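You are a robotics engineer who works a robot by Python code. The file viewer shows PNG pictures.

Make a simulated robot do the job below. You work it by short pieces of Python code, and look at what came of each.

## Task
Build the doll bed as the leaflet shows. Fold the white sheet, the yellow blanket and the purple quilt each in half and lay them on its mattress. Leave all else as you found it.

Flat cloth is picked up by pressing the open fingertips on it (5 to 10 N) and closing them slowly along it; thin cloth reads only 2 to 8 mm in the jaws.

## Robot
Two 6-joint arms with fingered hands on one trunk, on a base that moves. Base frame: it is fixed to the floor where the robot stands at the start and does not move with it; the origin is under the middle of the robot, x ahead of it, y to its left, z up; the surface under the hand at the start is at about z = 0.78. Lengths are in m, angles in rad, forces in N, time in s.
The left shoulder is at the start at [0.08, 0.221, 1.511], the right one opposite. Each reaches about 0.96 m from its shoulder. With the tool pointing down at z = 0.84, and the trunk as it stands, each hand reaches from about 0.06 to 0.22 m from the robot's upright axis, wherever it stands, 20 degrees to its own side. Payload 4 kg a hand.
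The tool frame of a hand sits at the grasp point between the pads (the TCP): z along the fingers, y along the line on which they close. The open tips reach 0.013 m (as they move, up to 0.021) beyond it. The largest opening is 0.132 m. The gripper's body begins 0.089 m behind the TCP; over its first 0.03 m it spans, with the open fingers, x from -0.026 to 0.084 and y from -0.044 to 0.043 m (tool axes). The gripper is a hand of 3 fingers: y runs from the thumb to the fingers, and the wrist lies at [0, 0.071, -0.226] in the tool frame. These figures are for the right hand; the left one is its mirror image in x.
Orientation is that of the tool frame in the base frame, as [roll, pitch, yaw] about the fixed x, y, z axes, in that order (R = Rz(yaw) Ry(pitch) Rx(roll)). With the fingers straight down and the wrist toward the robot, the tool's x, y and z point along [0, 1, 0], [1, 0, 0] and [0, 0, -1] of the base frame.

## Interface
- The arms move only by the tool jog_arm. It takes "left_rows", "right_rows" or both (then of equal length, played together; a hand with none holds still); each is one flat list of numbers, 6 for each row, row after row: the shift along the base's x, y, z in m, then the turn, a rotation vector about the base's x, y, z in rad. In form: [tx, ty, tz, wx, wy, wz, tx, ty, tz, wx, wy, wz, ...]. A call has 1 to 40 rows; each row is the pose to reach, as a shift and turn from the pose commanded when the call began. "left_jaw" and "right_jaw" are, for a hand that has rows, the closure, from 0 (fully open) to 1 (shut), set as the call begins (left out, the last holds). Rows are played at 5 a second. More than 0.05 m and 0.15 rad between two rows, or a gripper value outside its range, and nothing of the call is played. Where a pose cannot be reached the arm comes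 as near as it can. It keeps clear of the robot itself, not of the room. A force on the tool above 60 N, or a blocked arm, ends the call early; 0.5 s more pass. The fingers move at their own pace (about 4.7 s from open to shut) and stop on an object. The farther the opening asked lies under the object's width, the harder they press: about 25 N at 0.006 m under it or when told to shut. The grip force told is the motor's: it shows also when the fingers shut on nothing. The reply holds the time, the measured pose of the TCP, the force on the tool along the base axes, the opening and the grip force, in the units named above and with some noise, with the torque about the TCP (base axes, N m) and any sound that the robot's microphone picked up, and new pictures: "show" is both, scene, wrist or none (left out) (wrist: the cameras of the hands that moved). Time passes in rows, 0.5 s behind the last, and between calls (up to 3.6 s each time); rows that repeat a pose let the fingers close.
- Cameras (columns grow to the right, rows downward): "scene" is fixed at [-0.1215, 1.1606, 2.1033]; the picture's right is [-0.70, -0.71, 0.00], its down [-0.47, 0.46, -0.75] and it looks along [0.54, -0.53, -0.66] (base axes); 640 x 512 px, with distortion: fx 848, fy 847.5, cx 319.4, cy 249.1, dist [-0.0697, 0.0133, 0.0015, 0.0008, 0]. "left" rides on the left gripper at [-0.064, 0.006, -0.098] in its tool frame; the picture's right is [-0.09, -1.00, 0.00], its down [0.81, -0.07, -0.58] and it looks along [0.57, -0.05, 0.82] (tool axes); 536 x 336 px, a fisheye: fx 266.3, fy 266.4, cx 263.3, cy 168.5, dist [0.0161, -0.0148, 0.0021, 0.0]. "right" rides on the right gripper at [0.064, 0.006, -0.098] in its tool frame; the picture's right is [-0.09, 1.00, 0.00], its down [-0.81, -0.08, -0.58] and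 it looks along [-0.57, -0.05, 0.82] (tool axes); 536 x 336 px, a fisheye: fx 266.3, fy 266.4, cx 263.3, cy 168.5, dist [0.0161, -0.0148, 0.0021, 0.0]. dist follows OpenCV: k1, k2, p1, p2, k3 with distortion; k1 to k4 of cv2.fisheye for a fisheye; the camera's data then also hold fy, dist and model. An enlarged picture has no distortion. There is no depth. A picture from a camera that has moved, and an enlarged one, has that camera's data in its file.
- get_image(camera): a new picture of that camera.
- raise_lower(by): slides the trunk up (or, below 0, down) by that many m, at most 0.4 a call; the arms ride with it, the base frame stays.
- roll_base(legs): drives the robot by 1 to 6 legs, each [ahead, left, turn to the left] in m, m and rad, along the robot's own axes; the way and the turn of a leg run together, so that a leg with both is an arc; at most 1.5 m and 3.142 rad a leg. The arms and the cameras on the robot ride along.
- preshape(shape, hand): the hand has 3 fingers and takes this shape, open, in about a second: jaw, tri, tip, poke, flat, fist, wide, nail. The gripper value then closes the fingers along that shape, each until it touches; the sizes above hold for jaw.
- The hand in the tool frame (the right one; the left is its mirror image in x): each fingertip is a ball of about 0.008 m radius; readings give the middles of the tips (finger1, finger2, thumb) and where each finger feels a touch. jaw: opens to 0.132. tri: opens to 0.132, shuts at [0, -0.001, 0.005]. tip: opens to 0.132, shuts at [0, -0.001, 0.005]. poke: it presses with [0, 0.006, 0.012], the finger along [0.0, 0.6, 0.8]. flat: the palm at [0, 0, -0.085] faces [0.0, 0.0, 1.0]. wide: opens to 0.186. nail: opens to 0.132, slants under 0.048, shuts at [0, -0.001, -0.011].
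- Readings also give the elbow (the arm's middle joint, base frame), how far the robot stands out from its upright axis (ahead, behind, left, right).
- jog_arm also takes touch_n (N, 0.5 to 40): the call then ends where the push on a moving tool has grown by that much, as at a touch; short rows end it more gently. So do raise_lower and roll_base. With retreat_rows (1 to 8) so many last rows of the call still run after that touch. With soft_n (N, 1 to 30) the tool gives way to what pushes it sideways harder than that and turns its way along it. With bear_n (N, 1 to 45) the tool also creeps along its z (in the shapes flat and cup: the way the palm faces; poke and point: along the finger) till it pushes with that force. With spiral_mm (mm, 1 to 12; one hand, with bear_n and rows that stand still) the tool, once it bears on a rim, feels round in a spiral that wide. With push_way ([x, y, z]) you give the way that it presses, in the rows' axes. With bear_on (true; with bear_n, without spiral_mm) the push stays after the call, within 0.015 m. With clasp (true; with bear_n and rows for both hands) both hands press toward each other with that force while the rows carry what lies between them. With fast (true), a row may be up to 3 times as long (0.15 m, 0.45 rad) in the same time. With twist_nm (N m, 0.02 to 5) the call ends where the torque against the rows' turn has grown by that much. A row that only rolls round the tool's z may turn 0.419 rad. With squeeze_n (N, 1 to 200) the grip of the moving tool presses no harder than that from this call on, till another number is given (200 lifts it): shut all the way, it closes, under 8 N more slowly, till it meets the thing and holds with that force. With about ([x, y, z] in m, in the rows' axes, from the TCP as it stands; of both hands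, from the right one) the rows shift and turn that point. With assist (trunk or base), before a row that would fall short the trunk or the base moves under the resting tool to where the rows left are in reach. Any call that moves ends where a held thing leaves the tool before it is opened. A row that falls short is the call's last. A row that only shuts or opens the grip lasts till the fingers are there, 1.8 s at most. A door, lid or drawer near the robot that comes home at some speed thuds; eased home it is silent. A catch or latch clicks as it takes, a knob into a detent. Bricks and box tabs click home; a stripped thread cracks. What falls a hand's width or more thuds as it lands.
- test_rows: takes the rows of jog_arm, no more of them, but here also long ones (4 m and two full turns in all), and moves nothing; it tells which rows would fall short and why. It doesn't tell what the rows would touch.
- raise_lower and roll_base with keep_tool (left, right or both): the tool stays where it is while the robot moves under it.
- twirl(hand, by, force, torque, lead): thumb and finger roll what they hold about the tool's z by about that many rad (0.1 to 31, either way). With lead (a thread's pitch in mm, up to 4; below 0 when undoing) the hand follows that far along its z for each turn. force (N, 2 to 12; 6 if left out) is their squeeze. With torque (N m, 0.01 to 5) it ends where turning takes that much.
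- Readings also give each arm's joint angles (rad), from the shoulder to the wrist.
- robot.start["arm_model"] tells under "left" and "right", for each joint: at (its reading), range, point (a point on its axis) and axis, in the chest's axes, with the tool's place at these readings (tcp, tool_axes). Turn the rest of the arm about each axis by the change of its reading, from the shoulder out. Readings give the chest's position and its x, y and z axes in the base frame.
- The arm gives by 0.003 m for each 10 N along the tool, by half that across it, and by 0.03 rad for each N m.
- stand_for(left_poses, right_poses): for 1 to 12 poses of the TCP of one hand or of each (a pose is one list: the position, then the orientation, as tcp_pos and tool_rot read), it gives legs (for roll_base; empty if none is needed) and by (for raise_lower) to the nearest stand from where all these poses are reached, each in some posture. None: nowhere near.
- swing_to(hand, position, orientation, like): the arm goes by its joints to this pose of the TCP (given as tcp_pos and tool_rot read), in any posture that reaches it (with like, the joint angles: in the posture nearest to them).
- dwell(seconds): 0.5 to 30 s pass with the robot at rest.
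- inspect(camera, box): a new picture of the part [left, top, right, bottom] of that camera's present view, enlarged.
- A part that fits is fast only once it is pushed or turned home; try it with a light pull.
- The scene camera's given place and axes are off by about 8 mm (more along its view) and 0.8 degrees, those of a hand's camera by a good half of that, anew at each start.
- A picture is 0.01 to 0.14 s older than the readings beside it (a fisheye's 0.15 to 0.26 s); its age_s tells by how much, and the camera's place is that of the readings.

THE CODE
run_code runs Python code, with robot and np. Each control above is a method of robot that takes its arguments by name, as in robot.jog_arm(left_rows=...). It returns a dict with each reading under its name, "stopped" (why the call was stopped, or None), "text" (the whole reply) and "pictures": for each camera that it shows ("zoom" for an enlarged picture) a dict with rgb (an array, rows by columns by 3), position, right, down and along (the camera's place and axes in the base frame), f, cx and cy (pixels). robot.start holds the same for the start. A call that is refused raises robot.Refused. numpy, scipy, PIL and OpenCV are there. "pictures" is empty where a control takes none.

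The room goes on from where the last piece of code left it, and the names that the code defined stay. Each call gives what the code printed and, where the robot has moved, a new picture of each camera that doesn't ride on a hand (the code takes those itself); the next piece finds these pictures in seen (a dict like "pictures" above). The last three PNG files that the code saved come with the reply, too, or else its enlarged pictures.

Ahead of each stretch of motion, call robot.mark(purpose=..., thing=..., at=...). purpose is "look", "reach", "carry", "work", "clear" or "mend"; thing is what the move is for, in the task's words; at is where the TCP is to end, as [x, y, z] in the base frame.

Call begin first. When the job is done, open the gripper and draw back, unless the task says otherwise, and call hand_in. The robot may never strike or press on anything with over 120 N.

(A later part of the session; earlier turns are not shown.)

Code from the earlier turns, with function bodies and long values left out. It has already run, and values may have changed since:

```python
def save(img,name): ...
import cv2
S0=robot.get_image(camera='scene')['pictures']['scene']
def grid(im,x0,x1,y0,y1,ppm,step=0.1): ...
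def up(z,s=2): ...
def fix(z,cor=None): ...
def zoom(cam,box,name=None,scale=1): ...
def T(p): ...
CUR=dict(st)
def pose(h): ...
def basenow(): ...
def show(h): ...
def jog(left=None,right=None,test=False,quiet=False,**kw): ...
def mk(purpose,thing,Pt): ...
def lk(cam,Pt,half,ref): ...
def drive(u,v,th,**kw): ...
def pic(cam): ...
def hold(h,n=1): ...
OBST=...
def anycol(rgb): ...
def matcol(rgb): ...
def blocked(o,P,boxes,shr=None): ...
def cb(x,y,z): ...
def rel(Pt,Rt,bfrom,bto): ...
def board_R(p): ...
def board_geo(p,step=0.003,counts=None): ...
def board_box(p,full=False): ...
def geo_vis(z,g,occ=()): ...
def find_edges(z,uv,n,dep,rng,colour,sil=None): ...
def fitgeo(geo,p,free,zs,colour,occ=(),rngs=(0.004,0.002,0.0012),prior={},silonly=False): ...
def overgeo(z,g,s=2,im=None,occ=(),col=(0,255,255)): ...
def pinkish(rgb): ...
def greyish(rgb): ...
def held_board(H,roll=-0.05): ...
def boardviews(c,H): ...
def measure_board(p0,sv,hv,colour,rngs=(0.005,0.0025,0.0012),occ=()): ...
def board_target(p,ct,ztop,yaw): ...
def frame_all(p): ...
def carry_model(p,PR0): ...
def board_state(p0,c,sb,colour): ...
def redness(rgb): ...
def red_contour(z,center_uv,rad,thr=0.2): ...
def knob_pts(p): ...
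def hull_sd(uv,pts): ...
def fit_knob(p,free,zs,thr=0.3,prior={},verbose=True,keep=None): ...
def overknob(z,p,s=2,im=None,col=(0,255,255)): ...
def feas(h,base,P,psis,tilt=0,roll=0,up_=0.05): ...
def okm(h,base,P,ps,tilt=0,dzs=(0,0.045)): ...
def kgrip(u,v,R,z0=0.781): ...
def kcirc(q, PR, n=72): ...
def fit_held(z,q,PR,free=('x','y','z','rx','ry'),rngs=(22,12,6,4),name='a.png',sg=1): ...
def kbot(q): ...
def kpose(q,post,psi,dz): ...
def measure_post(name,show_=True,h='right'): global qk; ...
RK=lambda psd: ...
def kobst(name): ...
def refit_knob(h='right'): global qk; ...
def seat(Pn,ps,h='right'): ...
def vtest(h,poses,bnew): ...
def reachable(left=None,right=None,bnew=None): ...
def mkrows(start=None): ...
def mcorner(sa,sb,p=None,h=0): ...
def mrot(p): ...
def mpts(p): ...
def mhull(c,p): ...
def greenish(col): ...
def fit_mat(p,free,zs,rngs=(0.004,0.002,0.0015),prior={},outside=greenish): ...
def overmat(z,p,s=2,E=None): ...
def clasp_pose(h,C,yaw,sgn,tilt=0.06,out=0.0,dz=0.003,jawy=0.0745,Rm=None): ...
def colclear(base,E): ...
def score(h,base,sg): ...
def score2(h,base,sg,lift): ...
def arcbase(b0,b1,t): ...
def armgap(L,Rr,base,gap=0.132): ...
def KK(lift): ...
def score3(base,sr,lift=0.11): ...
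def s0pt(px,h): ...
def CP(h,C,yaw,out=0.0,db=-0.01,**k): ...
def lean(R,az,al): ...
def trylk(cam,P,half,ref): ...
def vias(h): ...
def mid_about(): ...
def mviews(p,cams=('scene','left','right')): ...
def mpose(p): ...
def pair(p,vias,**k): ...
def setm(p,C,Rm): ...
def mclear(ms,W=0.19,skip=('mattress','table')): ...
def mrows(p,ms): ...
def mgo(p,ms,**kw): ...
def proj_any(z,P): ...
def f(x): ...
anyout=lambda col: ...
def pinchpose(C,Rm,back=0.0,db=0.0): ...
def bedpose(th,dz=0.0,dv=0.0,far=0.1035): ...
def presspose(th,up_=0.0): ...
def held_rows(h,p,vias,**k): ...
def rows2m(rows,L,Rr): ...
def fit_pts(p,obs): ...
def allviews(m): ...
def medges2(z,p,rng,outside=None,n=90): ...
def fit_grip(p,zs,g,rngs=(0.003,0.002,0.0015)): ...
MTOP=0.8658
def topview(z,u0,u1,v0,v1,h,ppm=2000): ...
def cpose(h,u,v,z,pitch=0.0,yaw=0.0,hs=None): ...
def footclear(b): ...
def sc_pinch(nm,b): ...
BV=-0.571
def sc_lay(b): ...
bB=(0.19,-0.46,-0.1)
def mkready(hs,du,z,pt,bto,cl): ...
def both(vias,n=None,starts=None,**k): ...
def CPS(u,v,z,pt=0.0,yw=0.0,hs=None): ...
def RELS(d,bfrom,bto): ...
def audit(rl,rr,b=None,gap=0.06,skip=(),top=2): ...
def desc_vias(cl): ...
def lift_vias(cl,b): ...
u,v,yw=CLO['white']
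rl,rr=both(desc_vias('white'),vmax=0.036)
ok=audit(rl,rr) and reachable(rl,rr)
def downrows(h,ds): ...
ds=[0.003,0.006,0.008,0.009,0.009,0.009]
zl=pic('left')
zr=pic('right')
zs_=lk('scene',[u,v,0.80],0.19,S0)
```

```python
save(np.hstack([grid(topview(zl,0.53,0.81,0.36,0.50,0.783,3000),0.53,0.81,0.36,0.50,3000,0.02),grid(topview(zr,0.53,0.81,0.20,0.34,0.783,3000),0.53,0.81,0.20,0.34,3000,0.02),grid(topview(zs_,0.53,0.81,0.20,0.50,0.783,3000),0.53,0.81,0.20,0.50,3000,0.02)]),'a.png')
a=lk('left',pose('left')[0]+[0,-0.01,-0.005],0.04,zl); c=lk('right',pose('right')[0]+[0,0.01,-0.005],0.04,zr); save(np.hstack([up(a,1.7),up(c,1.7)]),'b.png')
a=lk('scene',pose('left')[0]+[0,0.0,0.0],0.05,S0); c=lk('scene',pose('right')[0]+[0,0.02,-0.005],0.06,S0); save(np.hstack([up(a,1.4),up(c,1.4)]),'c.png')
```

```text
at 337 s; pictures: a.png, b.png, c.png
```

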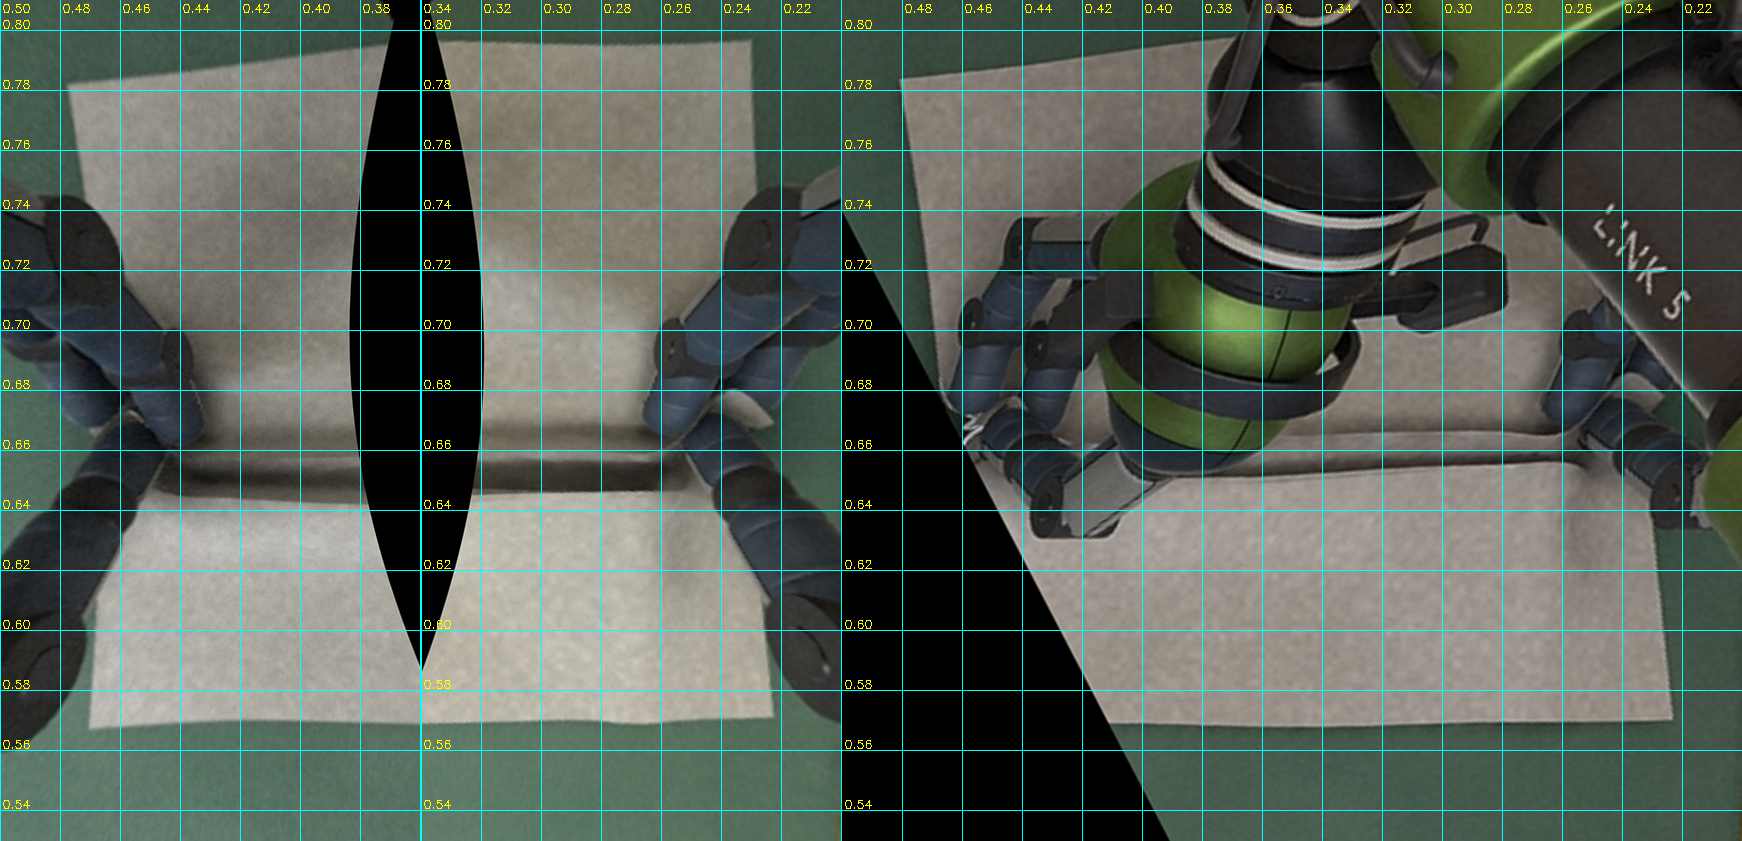

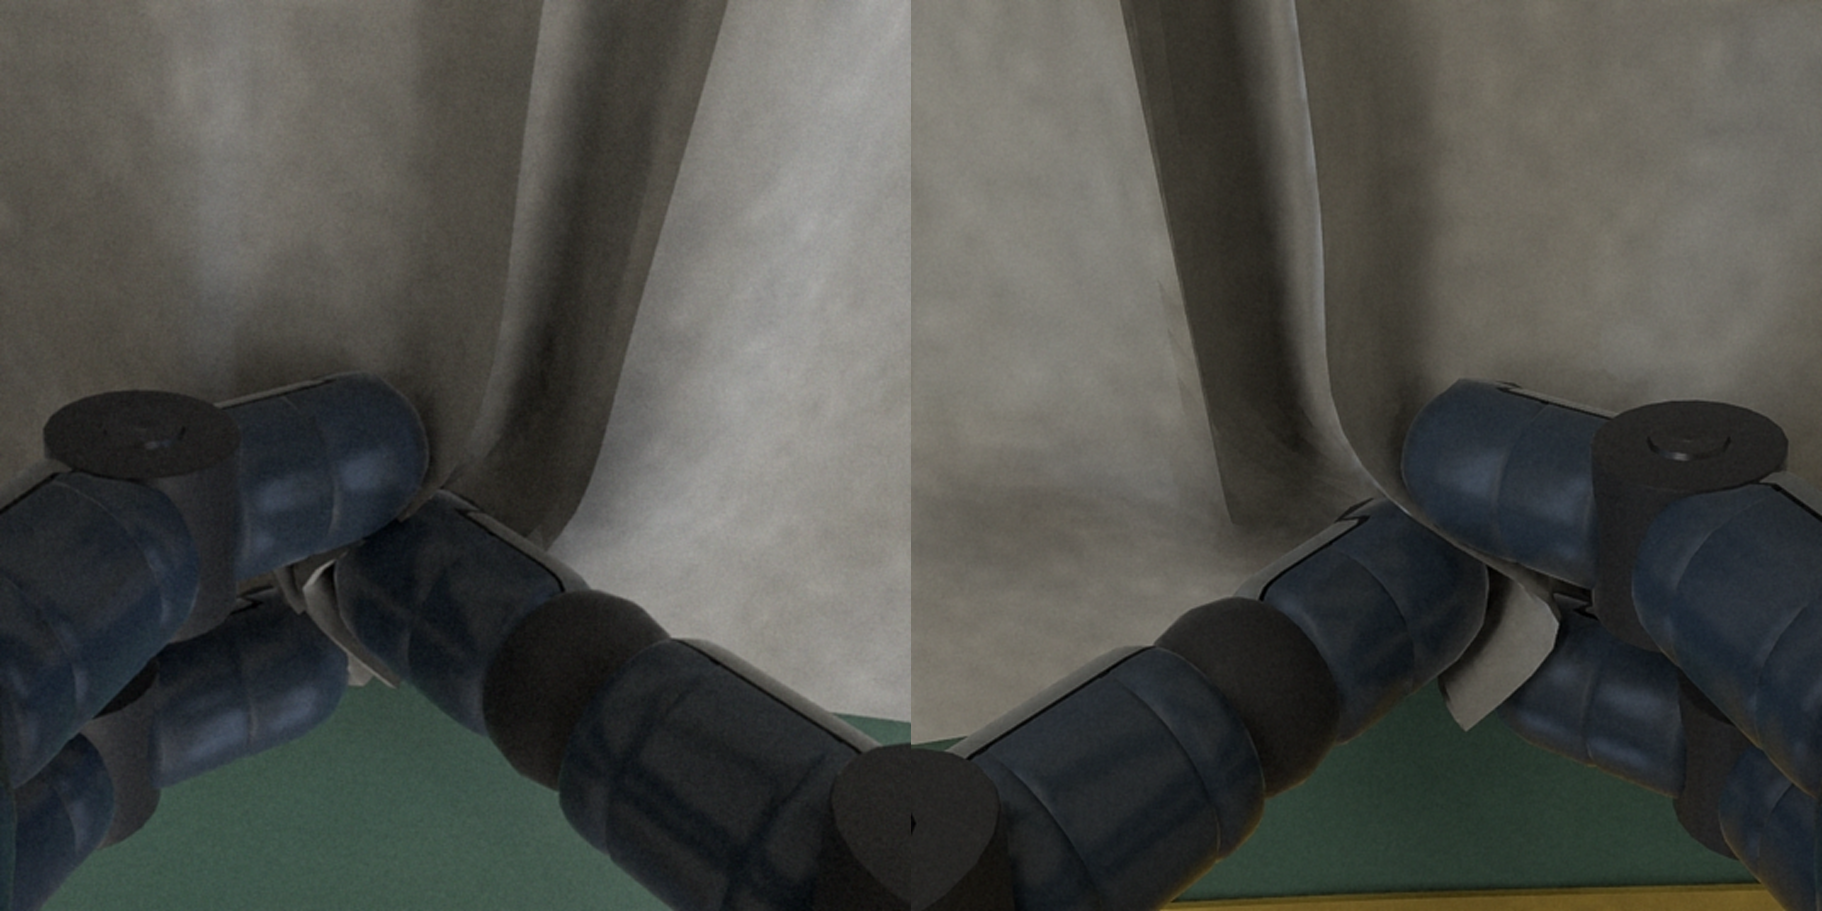

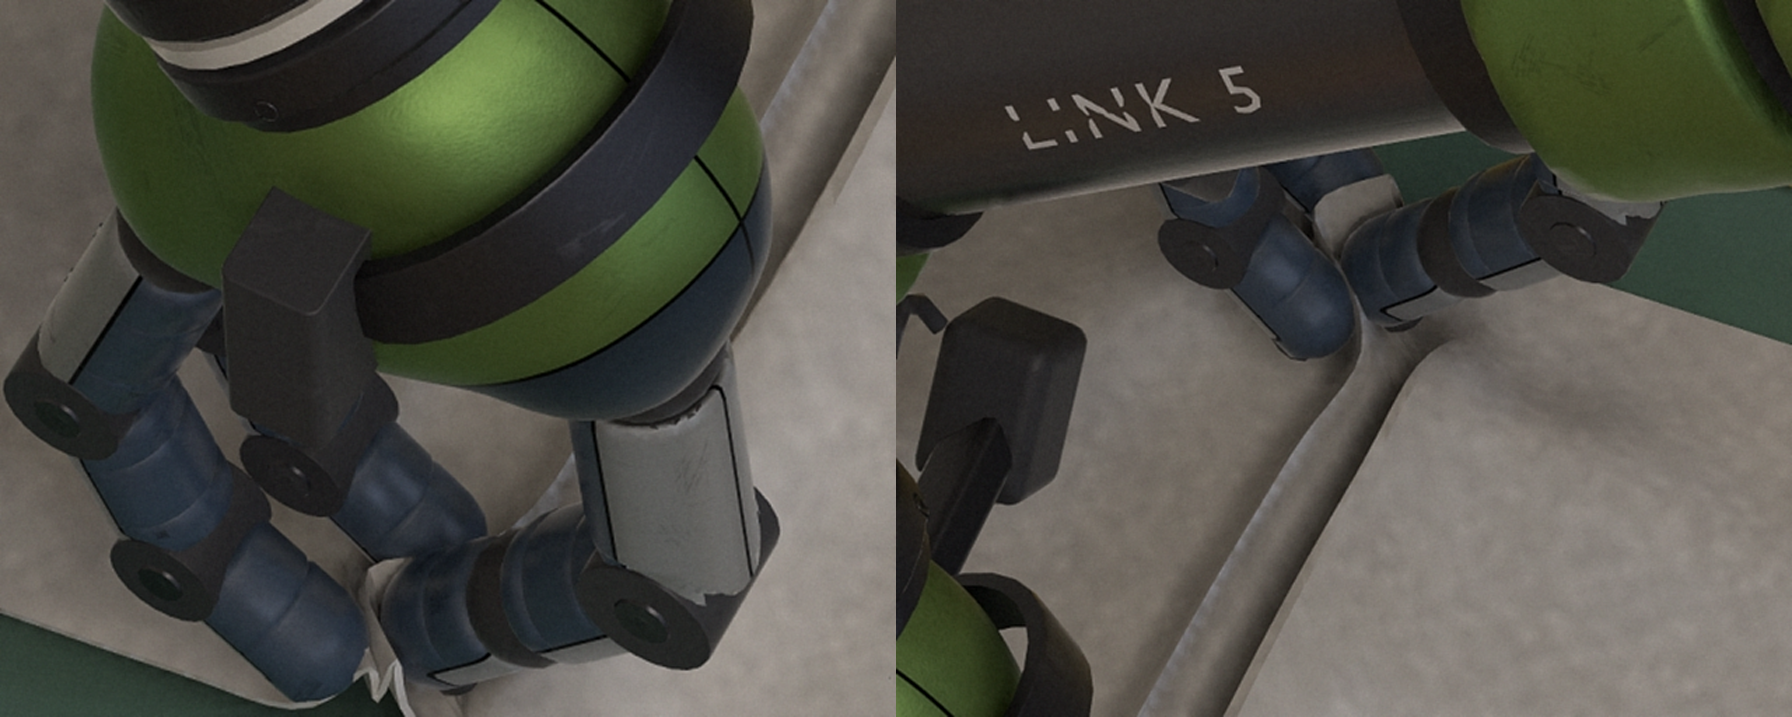

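```python
HSW=np.linalg.norm(pose('left')[0]-pose('right')[0])/2; print(HSW)
rl,rr=both([CPS(u,v,0.845,0.08,yw,HSW),CPS(u+0.01,v,0.90,0.28,yw,HSW),CPS(u+0.03,v-0.003,0.965,0.55,yw+0.02,HSW)],vmax=0.022,wmax=0.08)
assert audit(rl,rr,gap=0.003) and reachable(rl,rr)
mk('work','white sheet',rr[-1][0])
jog(left=rl,right=rr)
zl=pic('left'); zr=pic('right'); save(np.vstack([up(zl,1.8),up(zr,1.8)]),'a.png')
zs_=lk('scene',[u+0.03,v,0.88],0.2,S0); save(up(zs_,2),'b.png')
```

```text
0.10038661514365345
  left n=11 m=0.11 col=0.154  clear: [('table', 'cam', 0.101, 0), ('bench', 'palm', 0.109, 0)]
  right n=11 m=0.28 col=0.191  clear: [('table', 'cam', 0.101, 0), ('table', 'palm', 0.176, 4)]
left joints allow a turn about the tool's z of: [2.443, -2.443] | right joints allow a turn about the tool's z of: [1.745, -0.524]
left t=340.4 P [0.687  0.4455 0.9667] psi 0.0379 roll/tilt [-0.5616 -0.0035] F [-0.3 -1.   0.2] M [-0.09 -0.02 -0.04] gap 0.0 grip 24.8
right t=340.4 P [0.6934 0.2448 0.9668] psi 0.0257 roll/tilt [-0.5606 -0.0011] F [-0.4  0.8  0.7] M [ 0.12 -0.01  0.05] gap 0.0024 grip 24.7
at 342 s; pictures: scene, a.png, b.png
```

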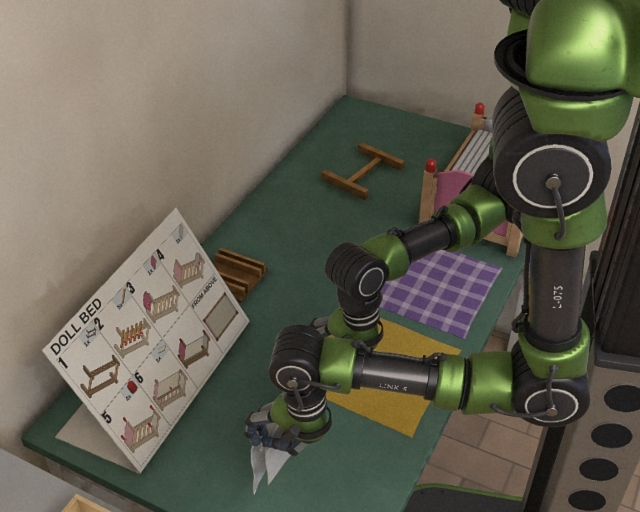

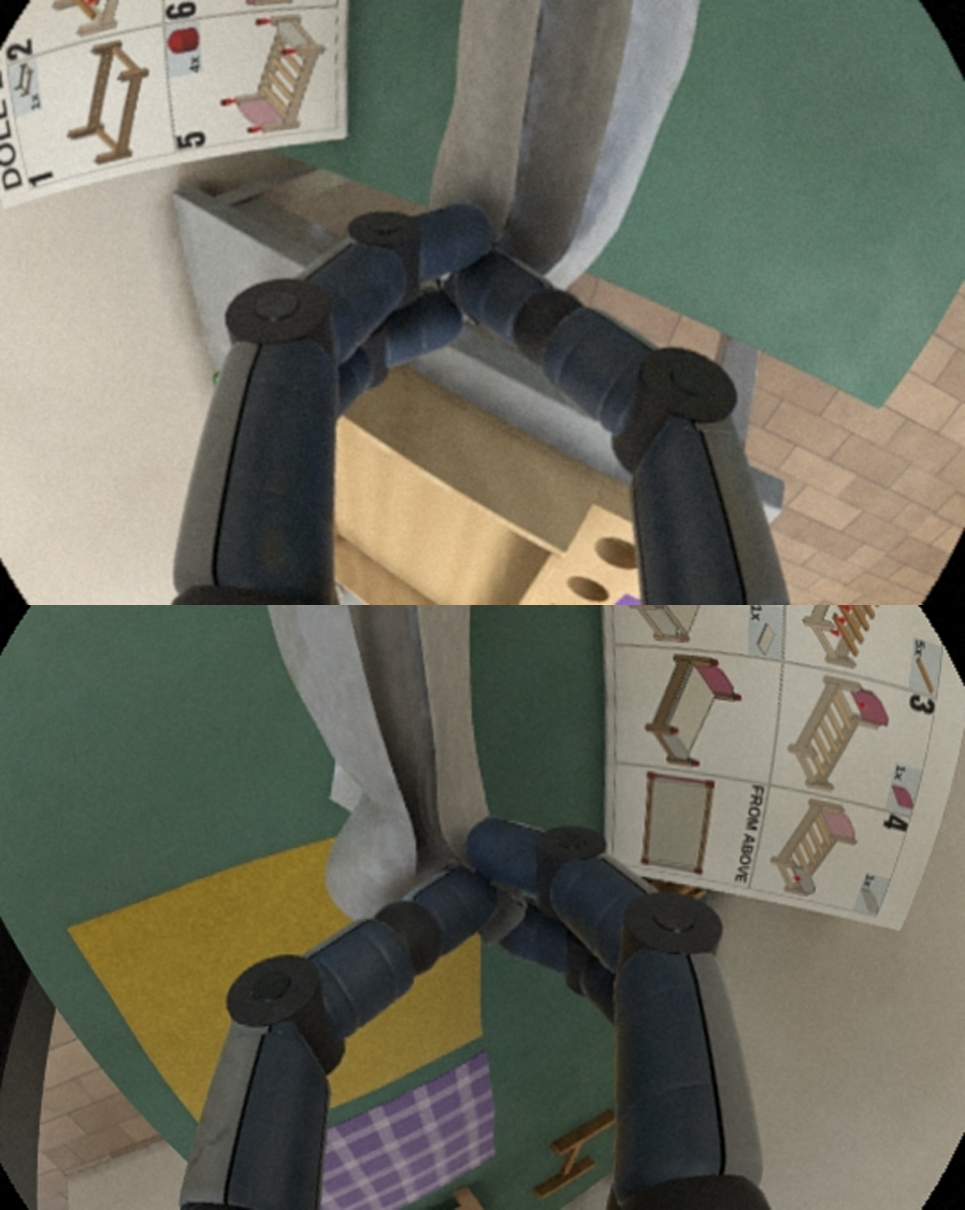

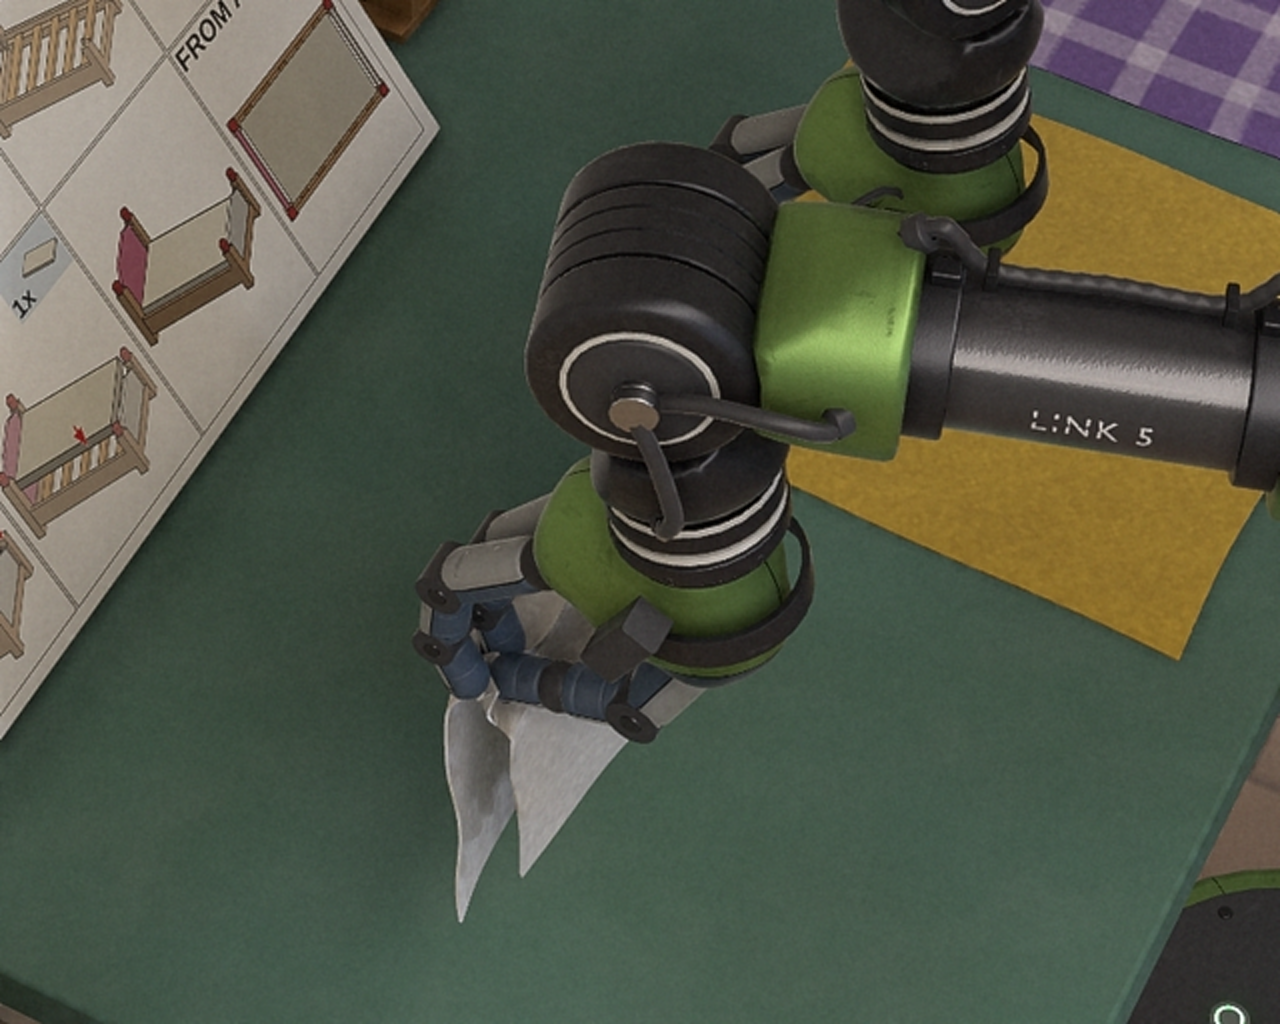

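```python
def hit(z,s,px,ax,val):
    c=fix(z); p=(np.array(px,float)+0.5)/s-0.5
    if c.get('model')=='fisheye':
        x=cv2.fisheye.undistortPoints(p.reshape(1,1,2),np.array([[c['f'],0,c['cx']],[0,c['fy'],c['cy']],[0,0,1]]),np.array(c['dist'],float)).ravel()
    else: x=np.array([(p[0]-c['cx'])/c['f'],(p[1]-c['cy'])/c['f']])
    d=T(x[0]*np.array(c['right'])+x[1]*np.array(c['down'])+np.array(c['along'])); o=T(c['position'])
    return o+d*(val-o[ax])/d[ax]
for vv in (0.465,0.475): print([np.round(hit(zs_,2,px,1,vv),3) for px in ((461,921),(522,877),(450,700),(490,710),(512,740))])
a=zoom('left',[170,0,430,170]); c=zoom('right',[110,0,370,200]); save(np.hstack([up(a,1.7),up(c,1.7)]),'a.png')
a=lk('scene',pose('left')[0]+[0,0.0,-0.06],0.08,S0); save(up(a,2),'b.png')
```

```text
[array([0.707, 0.465, 0.827]), array([0.679, 0.465, 0.876]), array([0.703, 0.465, 0.967]), array([0.687, 0.465, 0.972]), array([0.679, 0.465, 0.96 ])]
[array([0.7  , 0.475, 0.846]), array([0.672, 0.475, 0.894]), array([0.696, 0.475, 0.984]), array([0.68 , 0.475, 0.989]), array([0.672, 0.475, 0.977])]
at 342 s; pictures: a.png, b.png
```

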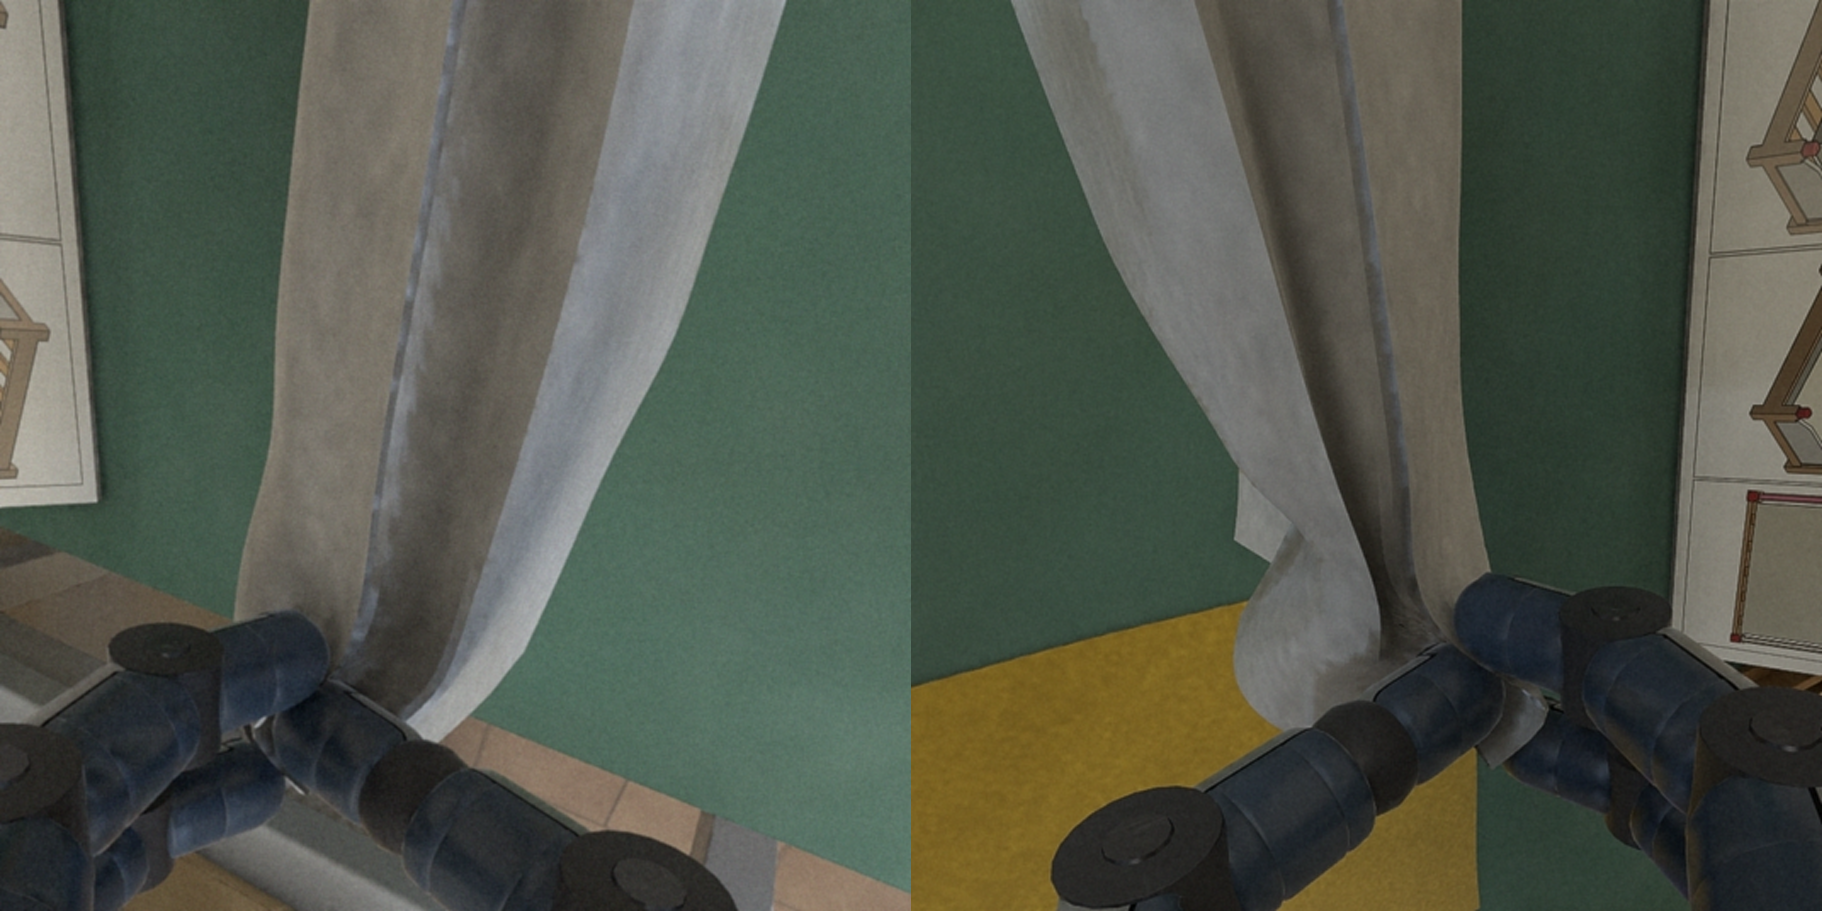

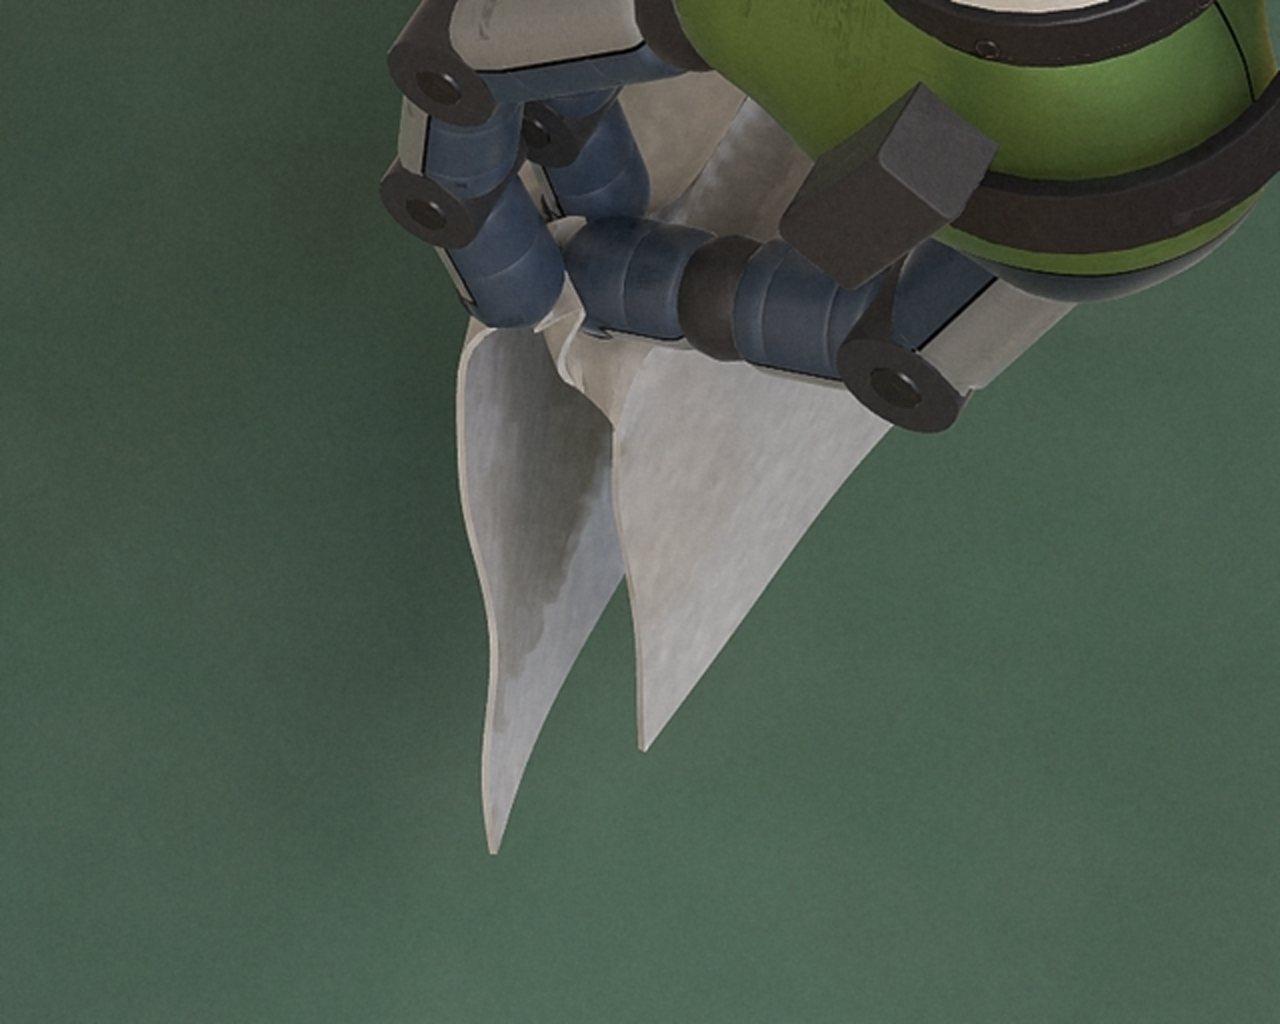

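```python
print(basenow(), pose('left'), pose('right'))
print(CUR.keys())
```

```text
(np.float64(0.34175553979405054), np.float64(0.1140023904716068), np.float64(0.2746675314140064), np.float64(1.5801)) (array([0.687 , 0.4455, 0.9667]), array([[-0.036 ,  0.8458,  0.5323],
       [ 0.9993,  0.0321,  0.0166],
       [-0.003 ,  0.5325, -0.8464]])) (array([0.6934, 0.2448, 0.9668]), array([[-0.025 ,  0.8467,  0.5315],
       [ 0.9997,  0.0217,  0.0125],
       [-0.001 ,  0.5317, -0.8469]]))
dict_keys(['stopped', 'text', 'time_s', 'left_tcp_pos', 'left_tool_rot', 'left_wrist_force', 'left_ft_torque', 'left_finger_gap', 'left_finger_force', 'left_shape', 'left_fingertips', 'left_joint angles', 'left_elbow', 'right_tcp_pos', 'right_tool_rot', 'right_wrist_force', 'right_ft_torque', 'right_finger_gap', 'right_finger_force', 'right_shape', 'right_fingertips', 'right_joint angles', 'right_elbow', 'trunk travel left (down, up)', 'robot x, y, heading', 'stands out', 'chest position', 'chest axes', 'pictures', 'arm_model', "left joints allow a turn about the tool's z of", "right joints allow a turn about the tool's z of", 'stopped in row 5 (right hand)', 'left_mean force', 'right_mean force', 'right_touch', 'stopped in row 8 (right hand)', 'stopped in row 6 (right hand)', 'stopped in row 4 (right hand)', 'right hand out of reach, approached as far as the arm can', 'stopped in row 20 (right hand)', 'stopped in row 11 (right hand)', 'stopped in row 12 (right hand)', 'the right forearm leant on something, up to 12 N', 'left_touch', 'left_still pressing with'])
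at 342 s; pictures: none, as the robot has not moved
```

```python
s=pic('scene'); l=pic('left'); r=pic('right')
z=lk('scene',np.array([0.69,0.345,0.90]),0.22,S0)
save(z['rgb'],'a.png') if False else None
print(OBST)
from PIL import Image
Image.fromarray(s['rgb']).save('a.png'); Image.fromarray(z['rgb']).save('b.png'); Image.fromarray(np.hstack([l['rgb'],r['rgb']])).save('c.png')
```

```text
{'wall': (array([1.287, 0.   , 1.   ]), array([0.1, 2. , 1. ]), array([[ 1., -0.,  0.],
       [ 0.,  1.,  0.],
       [ 0.,  0.,  1.]])), 'sidewall': (array([ 0.5  , -0.975,  1.   ]), array([2. , 0.1, 1. ]), array([[ 1., -0.,  0.],
       [ 0.,  1.,  0.],
       [ 0.,  0.,  1.]])), 'table': (array([ 0.835, -0.155,  0.73 ]), array([0.352, 0.7  , 0.05 ]), array([[ 1., -0.,  0.],
       [ 0.,  1.,  0.],
       [ 0.,  0.,  1.]])), 'bench': (array([0.87, 1.1 , 0.45]), array([0.32, 0.5 , 0.45]), array([[ 1., -0.,  0.],
       [ 0.,  1.,  0.],
       [ 0.,  0.,  1.]])), 'mattress': (array([ 0.6367, -0.5708,  0.8533]), array([0.1   , 0.165 , 0.0125]), array([[ 1.   , -0.004,  0.   ],
       [ 0.004,  1.   ,  0.   ],
       [ 0.   ,  0.   ,  1.   ]])), 'leaflet': (array([1.015, 0.29 , 0.914]), array([0.003, 0.212, 0.152]), array([[ 0.872 , -0.04  ,  0.4878],
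       [ 0.0349,  0.9992,  0.0195],
       [-0.4882,  0.    ,  0.8727]])), 'postNL': (array([ 0.5205, -0.3916,  0.8787]), array([0.013 , 0.013 , 0.0977]), array([[1., 0., 0.],
       [0., 1., 0.],
       [0., 0., 1.]])), 'postFL': (array([ 0.7406, -0.39  ,  0.8787]), array([0.013 , 0.013 , 0.0977]), array([[1., 0., 0.],
       [0., 1., 0.],
       [0., 0., 1.]])), 'postNR': (array([ 0.5251, -0.7518,  0.8559]), array([0.013 , 0.013 , 0.0749]), array([[1., 0., 0.],
       [0., 1., 0.],
       [0., 0., 1.]])), 'postFR': (array([ 0.7451, -0.7502,  0.8559]), array([0.013 , 0.013 , 0.0749]), array([[1., 0., 0.],
       [0., 1., 0.],
       [0., 0., 1.]])), 'railN': (array([ 0.5198, -0.5718,  0.8175]), array([0.005 , 0.18  , 0.0365]), array([[ 1.   , -0.007,  0.   ],
       [ 0.007,  1.   ,  0.   ],
       [ 0.   ,  0.   ,  1.   ]])), 'railF': (array([ 0.7478, -0.5702,  0.8175]), array([0.005 , 0.18  , 0.0365]), array([[ 1.   , -0.007,  0.   ],
       [ 0.007,  1.   ,  0.   ],
       [ 0.   ,  0.   ,  1.   ]])), 'head': (array([ 0.6325, -0.3909,  0.899 ]), array([0.097, 0.005, 0.07 ]), array([[ 1.   , -0.007,  0.   ],
       [ 0.007,  1.   ,  0.   ],
       [ 0.   ,  0.   ,  1.   ]])), 'foot': (array([ 0.6351, -0.7511,  0.869 ]), array([0.097, 0.005, 0.04 ]), array([[ 1.   , -0.007,  0.   ],
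       [ 0.007,  1.   ,  0.   ],
       [ 0.   ,  0.   ,  1.   ]])), 'stand': (array([ 0.966, -0.517,  0.793]), array([0.08  , 0.11  , 0.0125]), array([[ 0.982 ,  0.1889,  0.    ],
       [-0.1889,  0.982 ,  0.    ],
       [ 0.    ,  0.    ,  1.    ]]))}
at 342 s; pictures: a.png, b.png, c.png
```

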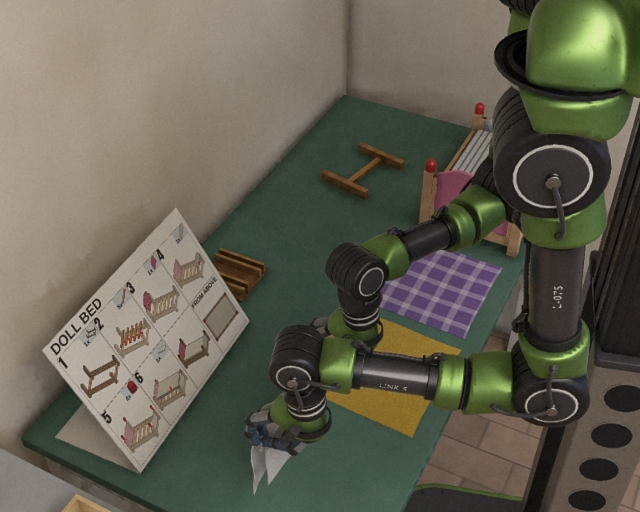

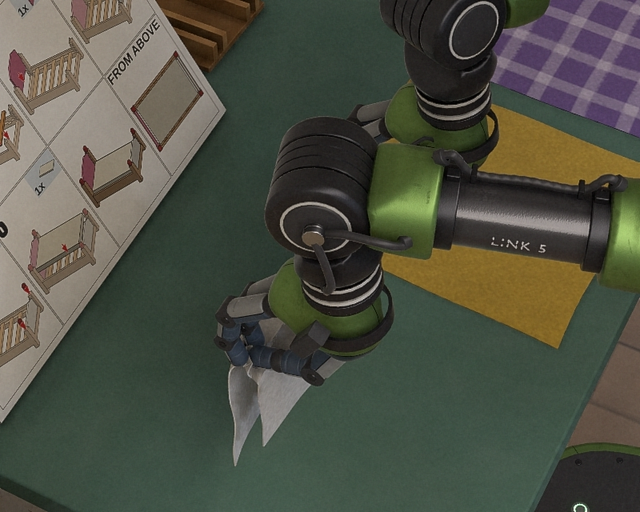

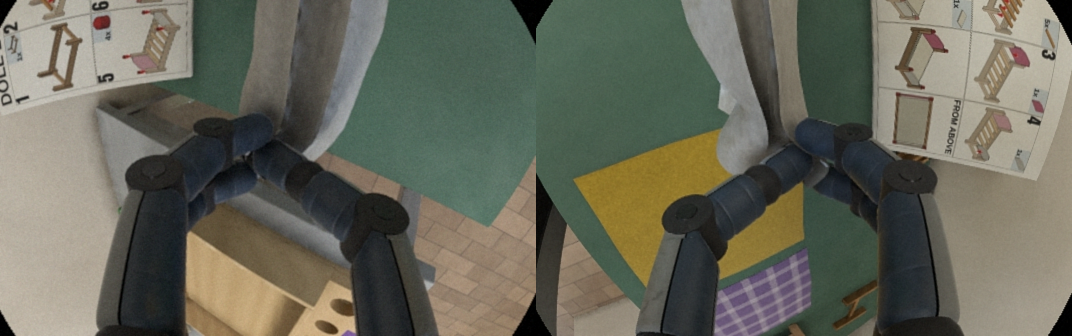

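```python
b0=basenow(); print(bB)
tr=CPS(0.76,BV,1.125,1.0,0.0,HSW)
for uu in (0.70,0.74,0.78):
    tr=CPS(uu,BV,1.125,1.0,0.0,HSW); d=RELS(tr,b0,bB)
    print(uu,{h:np.round(d[h][0],3) for h in d})
    rl,rr=both([d]); print(audit(rl,rr),reachable(rl,rr))
def lay_vias(hs,top,hang=0.097,ue=0.60,dv=0.0,yw=0.004):
    return [CPS(0.79,BV+dv,1.02,0.9,yw,hs),CPS(0.775,BV+dv,top+hang-0.005,0.8,yw,hs),CPS(0.69,BV+dv,top+hang-0.02,0.75,yw,hs),CPS(ue+0.03,BV+dv,top+0.043,0.75,yw,hs),CPS(ue,BV+dv,top+0.031,0.75,yw,hs)]
tr=CPS(0.74,BV,1.125,1.0,0.0,HSW)
rl,rr=both(lay_vias(HSW,MTOP),starts=tr,vmax=0.025)
print(audit(rl,rr,b=bB+(1.58,) if len(bB)==3 else bB,top=5))
```

```text
(0.19, -0.46, -0.1)
0.7 {'left': array([0.817, 0.289, 1.127]), 'right': array([0.89 , 0.103, 1.127])}
  left n=9 m=0.23 col=0.155  clear: [('bench', 'finger', 0.159, 0), ('table', 'palm', 0.254, 0)]
  right n=9 m=0.25 col=0.175  clear: [('leaflet', 'finger', 0.199, 8), ('table', 'palm', 0.254, 0)]
True True
0.74 {'left': array([0.854, 0.304, 1.127]), 'right': array([0.927, 0.117, 1.127])}
  left n=10 m=0.23 col=0.155  clear: [('bench', 'finger', 0.158, 0), ('leaflet', 'finger', 0.223, 9)]
  right n=10 m=0.25 col=0.187  clear: [('leaflet', 'finger', 0.168, 9), ('wall', 'finger', 0.224, 9)]
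True True
0.78 {'left': array([0.891, 0.319, 1.127]), 'right': array([0.965, 0.132, 1.127])}
  left n=10 m=0.23 col=0.156  clear: [('bench', 'finger', 0.158, 0), ('leaflet', 'finger', 0.191, 9)]
  right n=10 m=0.25 col=0.191  clear: [('leaflet', 'finger', 0.138, 9), ('wall', 'finger', 0.186, 9)]
True True
  left n=17 m=0.29 col=0.191  clear: [('mattress', 'finger', -0.005, 16), ('postNL', 'palm', 0.025, 16), ('railN', 'finger', 0.028, 16), ('head', 'palm', 0.037, 14), ('postFL', 'finger', 0.047, 10)]
  right n=17 m=0.34 col=0.162  clear: [('mattress', 'finger', -0.005, 16), ('railN', 'finger', 0.028, 16), ('postNR', 'palm', 0.047, 16), ('foot', 'finger', 0.055, 16), ('postNR', 'finger', 0.056, 15)]
True
at 342 s; pictures: scene
```

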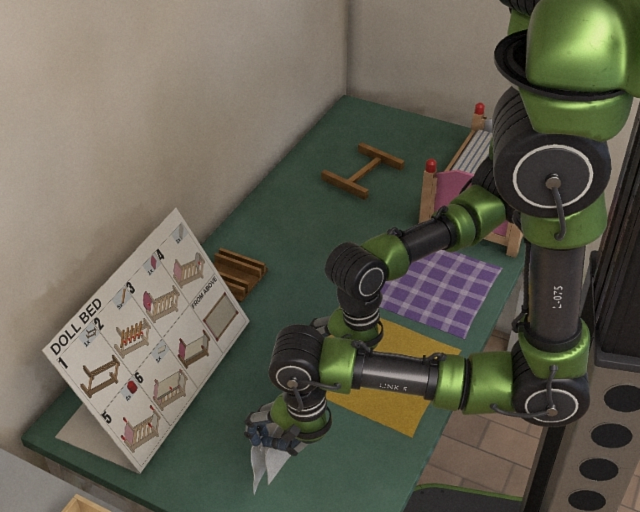

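```python
b0=basenow()
tr=CPS(0.76,BV,1.125,1.0,0.0,HSW); d=RELS(tr,b0,bB)
rl,rr=both([d],vmax=0.036)
assert audit(rl,rr) and reachable(rl,rr)
mk('carry','white sheet',np.array([0.60,BV,0.897]))
r=jog(left=rl,right=rr)
assert not r['stopped']
print(CUR['left_finger_gap'],CUR['right_finger_gap'])
r=drive(*bB[:3])
show('left'); show('right')
l=pic('left'); rr_=pic('right'); save(np.hstack([l['rgb'],rr_['rgb']]),'c.png')
z=lk('scene',np.array([0.70,BV,0.97]),0.25,S0); save(z['rgb'],'b.png')
```

```text
left n=11 m=0.23 col=0.155  clear: [('bench', 'finger', 0.157, 0), ('leaflet', 'finger', 0.207, 10)]
  right n=11 m=0.25 col=0.190  clear: [('leaflet', 'finger', 0.153, 10), ('wall', 'finger', 0.205, 10)]
left joints allow a turn about the tool's z of: [3.665, -2.094] | right joints allow a turn about the tool's z of: [2.793, -2.967]
left t=344.8 P [0.8729 0.3103 1.1276] psi 0.3732 roll/tilt [-1.0136  0.0052] F [ 0.5 -1.5 -1. ] M [-0.03 -0.16 -0.04] gap 0.0 grip 25.5
right t=344.8 P [0.9454 0.1229 1.1272] psi 0.3786 roll/tilt [-1.0076 -0.0017] F [-1.2 -0.2  1.6] M [0.07 0.08 0.21] gap 0.0024 grip 25.3
0.0 0.0024
stopped None base [ 0.1931 -0.466  -0.1045  1.5801] odo [0.3271, -0.3891, 0.202]
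left t=348.5 P [ 0.758  -0.4793  1.1268] psi -0.0036 roll/tilt [-1.0126  0.0017] F [-0.6 -1.1 -1.5] M [-0.11 -0.25 -0.08] gap 0.0 grip 24.9
right t=348.5 P [ 0.7563 -0.6807  1.1271] psi 0.0002 roll/tilt [-1.0086 -0.0034] F [-0.7 -0.2  1.7] M [0.14 0.11 0.27] gap 0.001 grip 24.8
at 349 s; pictures: scene, c.png, b.png
```

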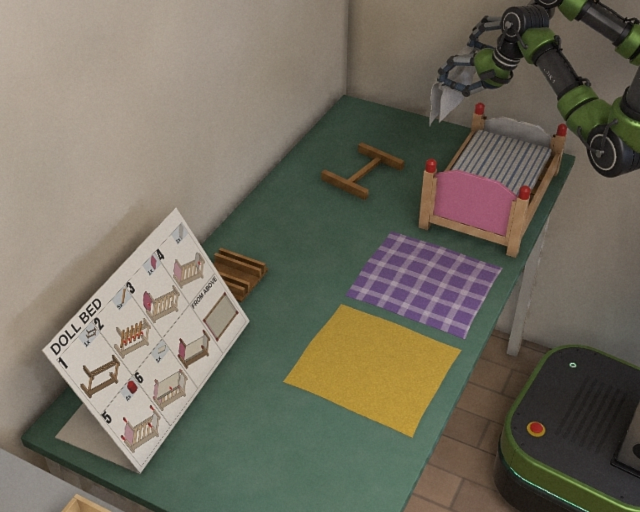

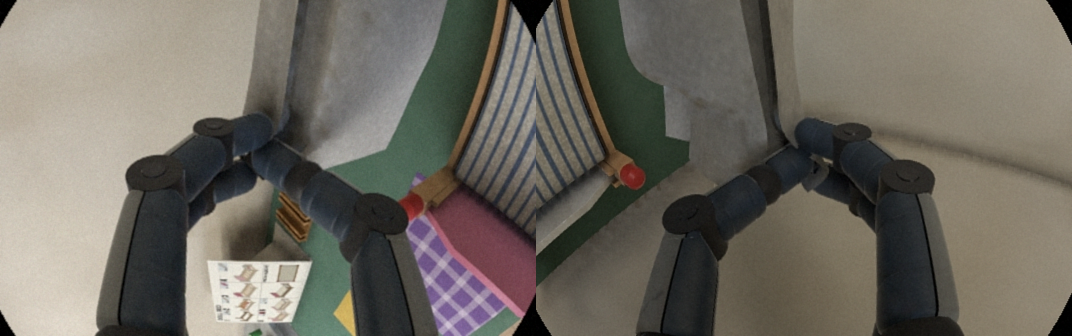

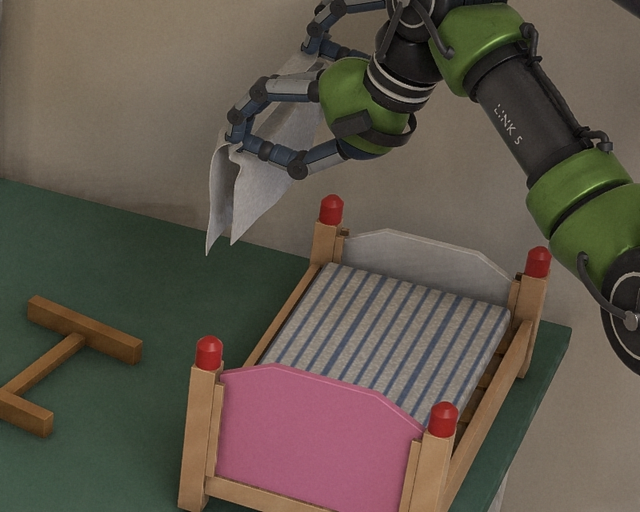

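```python
z=lk('scene',np.array([0.76,-0.55,1.06]),0.11,S0); save(z['rgb'],'a.png'); ZS=z
zl=zoom('left',[230,0,480,200]); zr=zoom('right',[50,0,300,200]); save(zl['rgb'],'b.png'); save(zr['rgb'],'c.png')
```

```text
at 349 s; pictures: a.png, b.png, c.png
```

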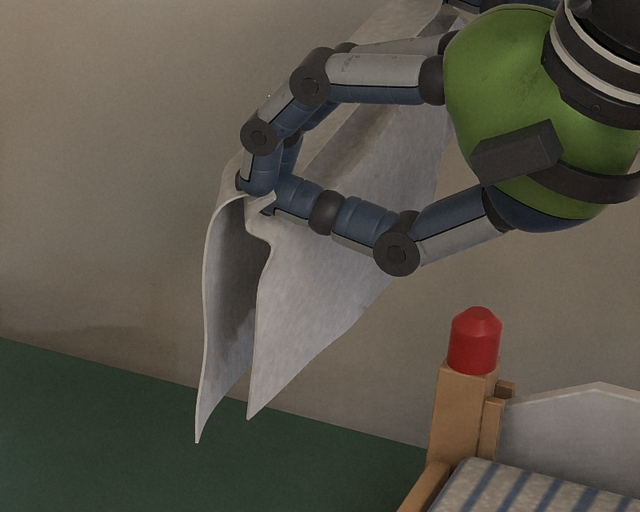

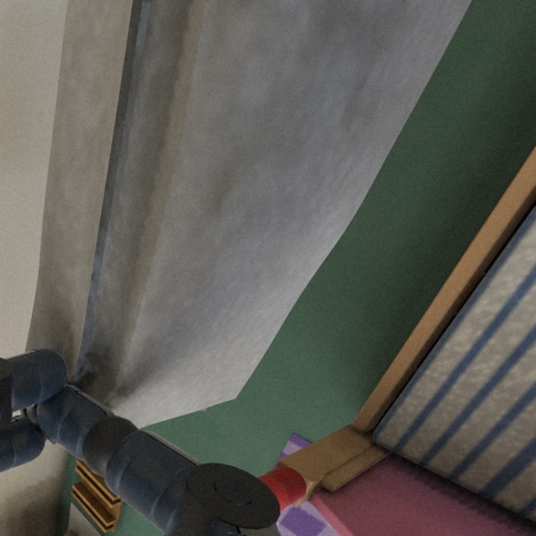

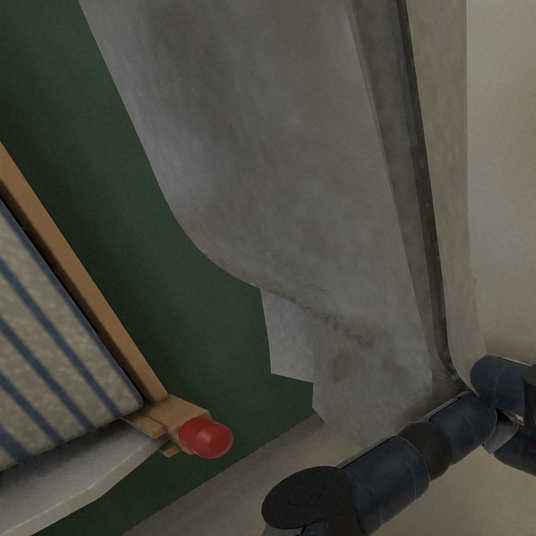

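```python
vv=pose('left')[0][1]+0.024
far=[(272,200),(250,197),(228,202),(212,220),(205,250),(202,300),(205,345),(198,400),(197,442)]
near=[(272,200),(258,205),(246,220),(250,233),(271,247),(260,280),(255,330),(250,380),(248,419)]
for nm,L in (('far',far),('near',near)):
    P=np.array([hit(ZS,1,p,1,vv) for p in L]); print(nm,np.round(P,3).tolist(), np.linalg.norm(np.diff(P,axis=0),axis=1).sum())
print(pose('left')[0])
```

```text
far [[0.753, -0.455, 1.139], [0.763, -0.455, 1.138], [0.772, -0.455, 1.133], [0.778, -0.455, 1.123], [0.779, -0.455, 1.109], [0.779, -0.455, 1.086], [0.775, -0.455, 1.065], [0.776, -0.455, 1.039], [0.775, -0.455, 1.019]] 0.13609924509879986
near [[0.753, -0.455, 1.139], [0.759, -0.455, 1.135], [0.763, -0.455, 1.127], [0.761, -0.455, 1.122], [0.752, -0.455, 1.118], [0.755, -0.455, 1.102], [0.755, -0.455, 1.078], [0.755, -0.455, 1.055], [0.754, -0.455, 1.036]] 0.11397172947764445
[ 0.758  -0.4793  1.1268]
at 349 s; pictures: none, as the robot has not moved
```

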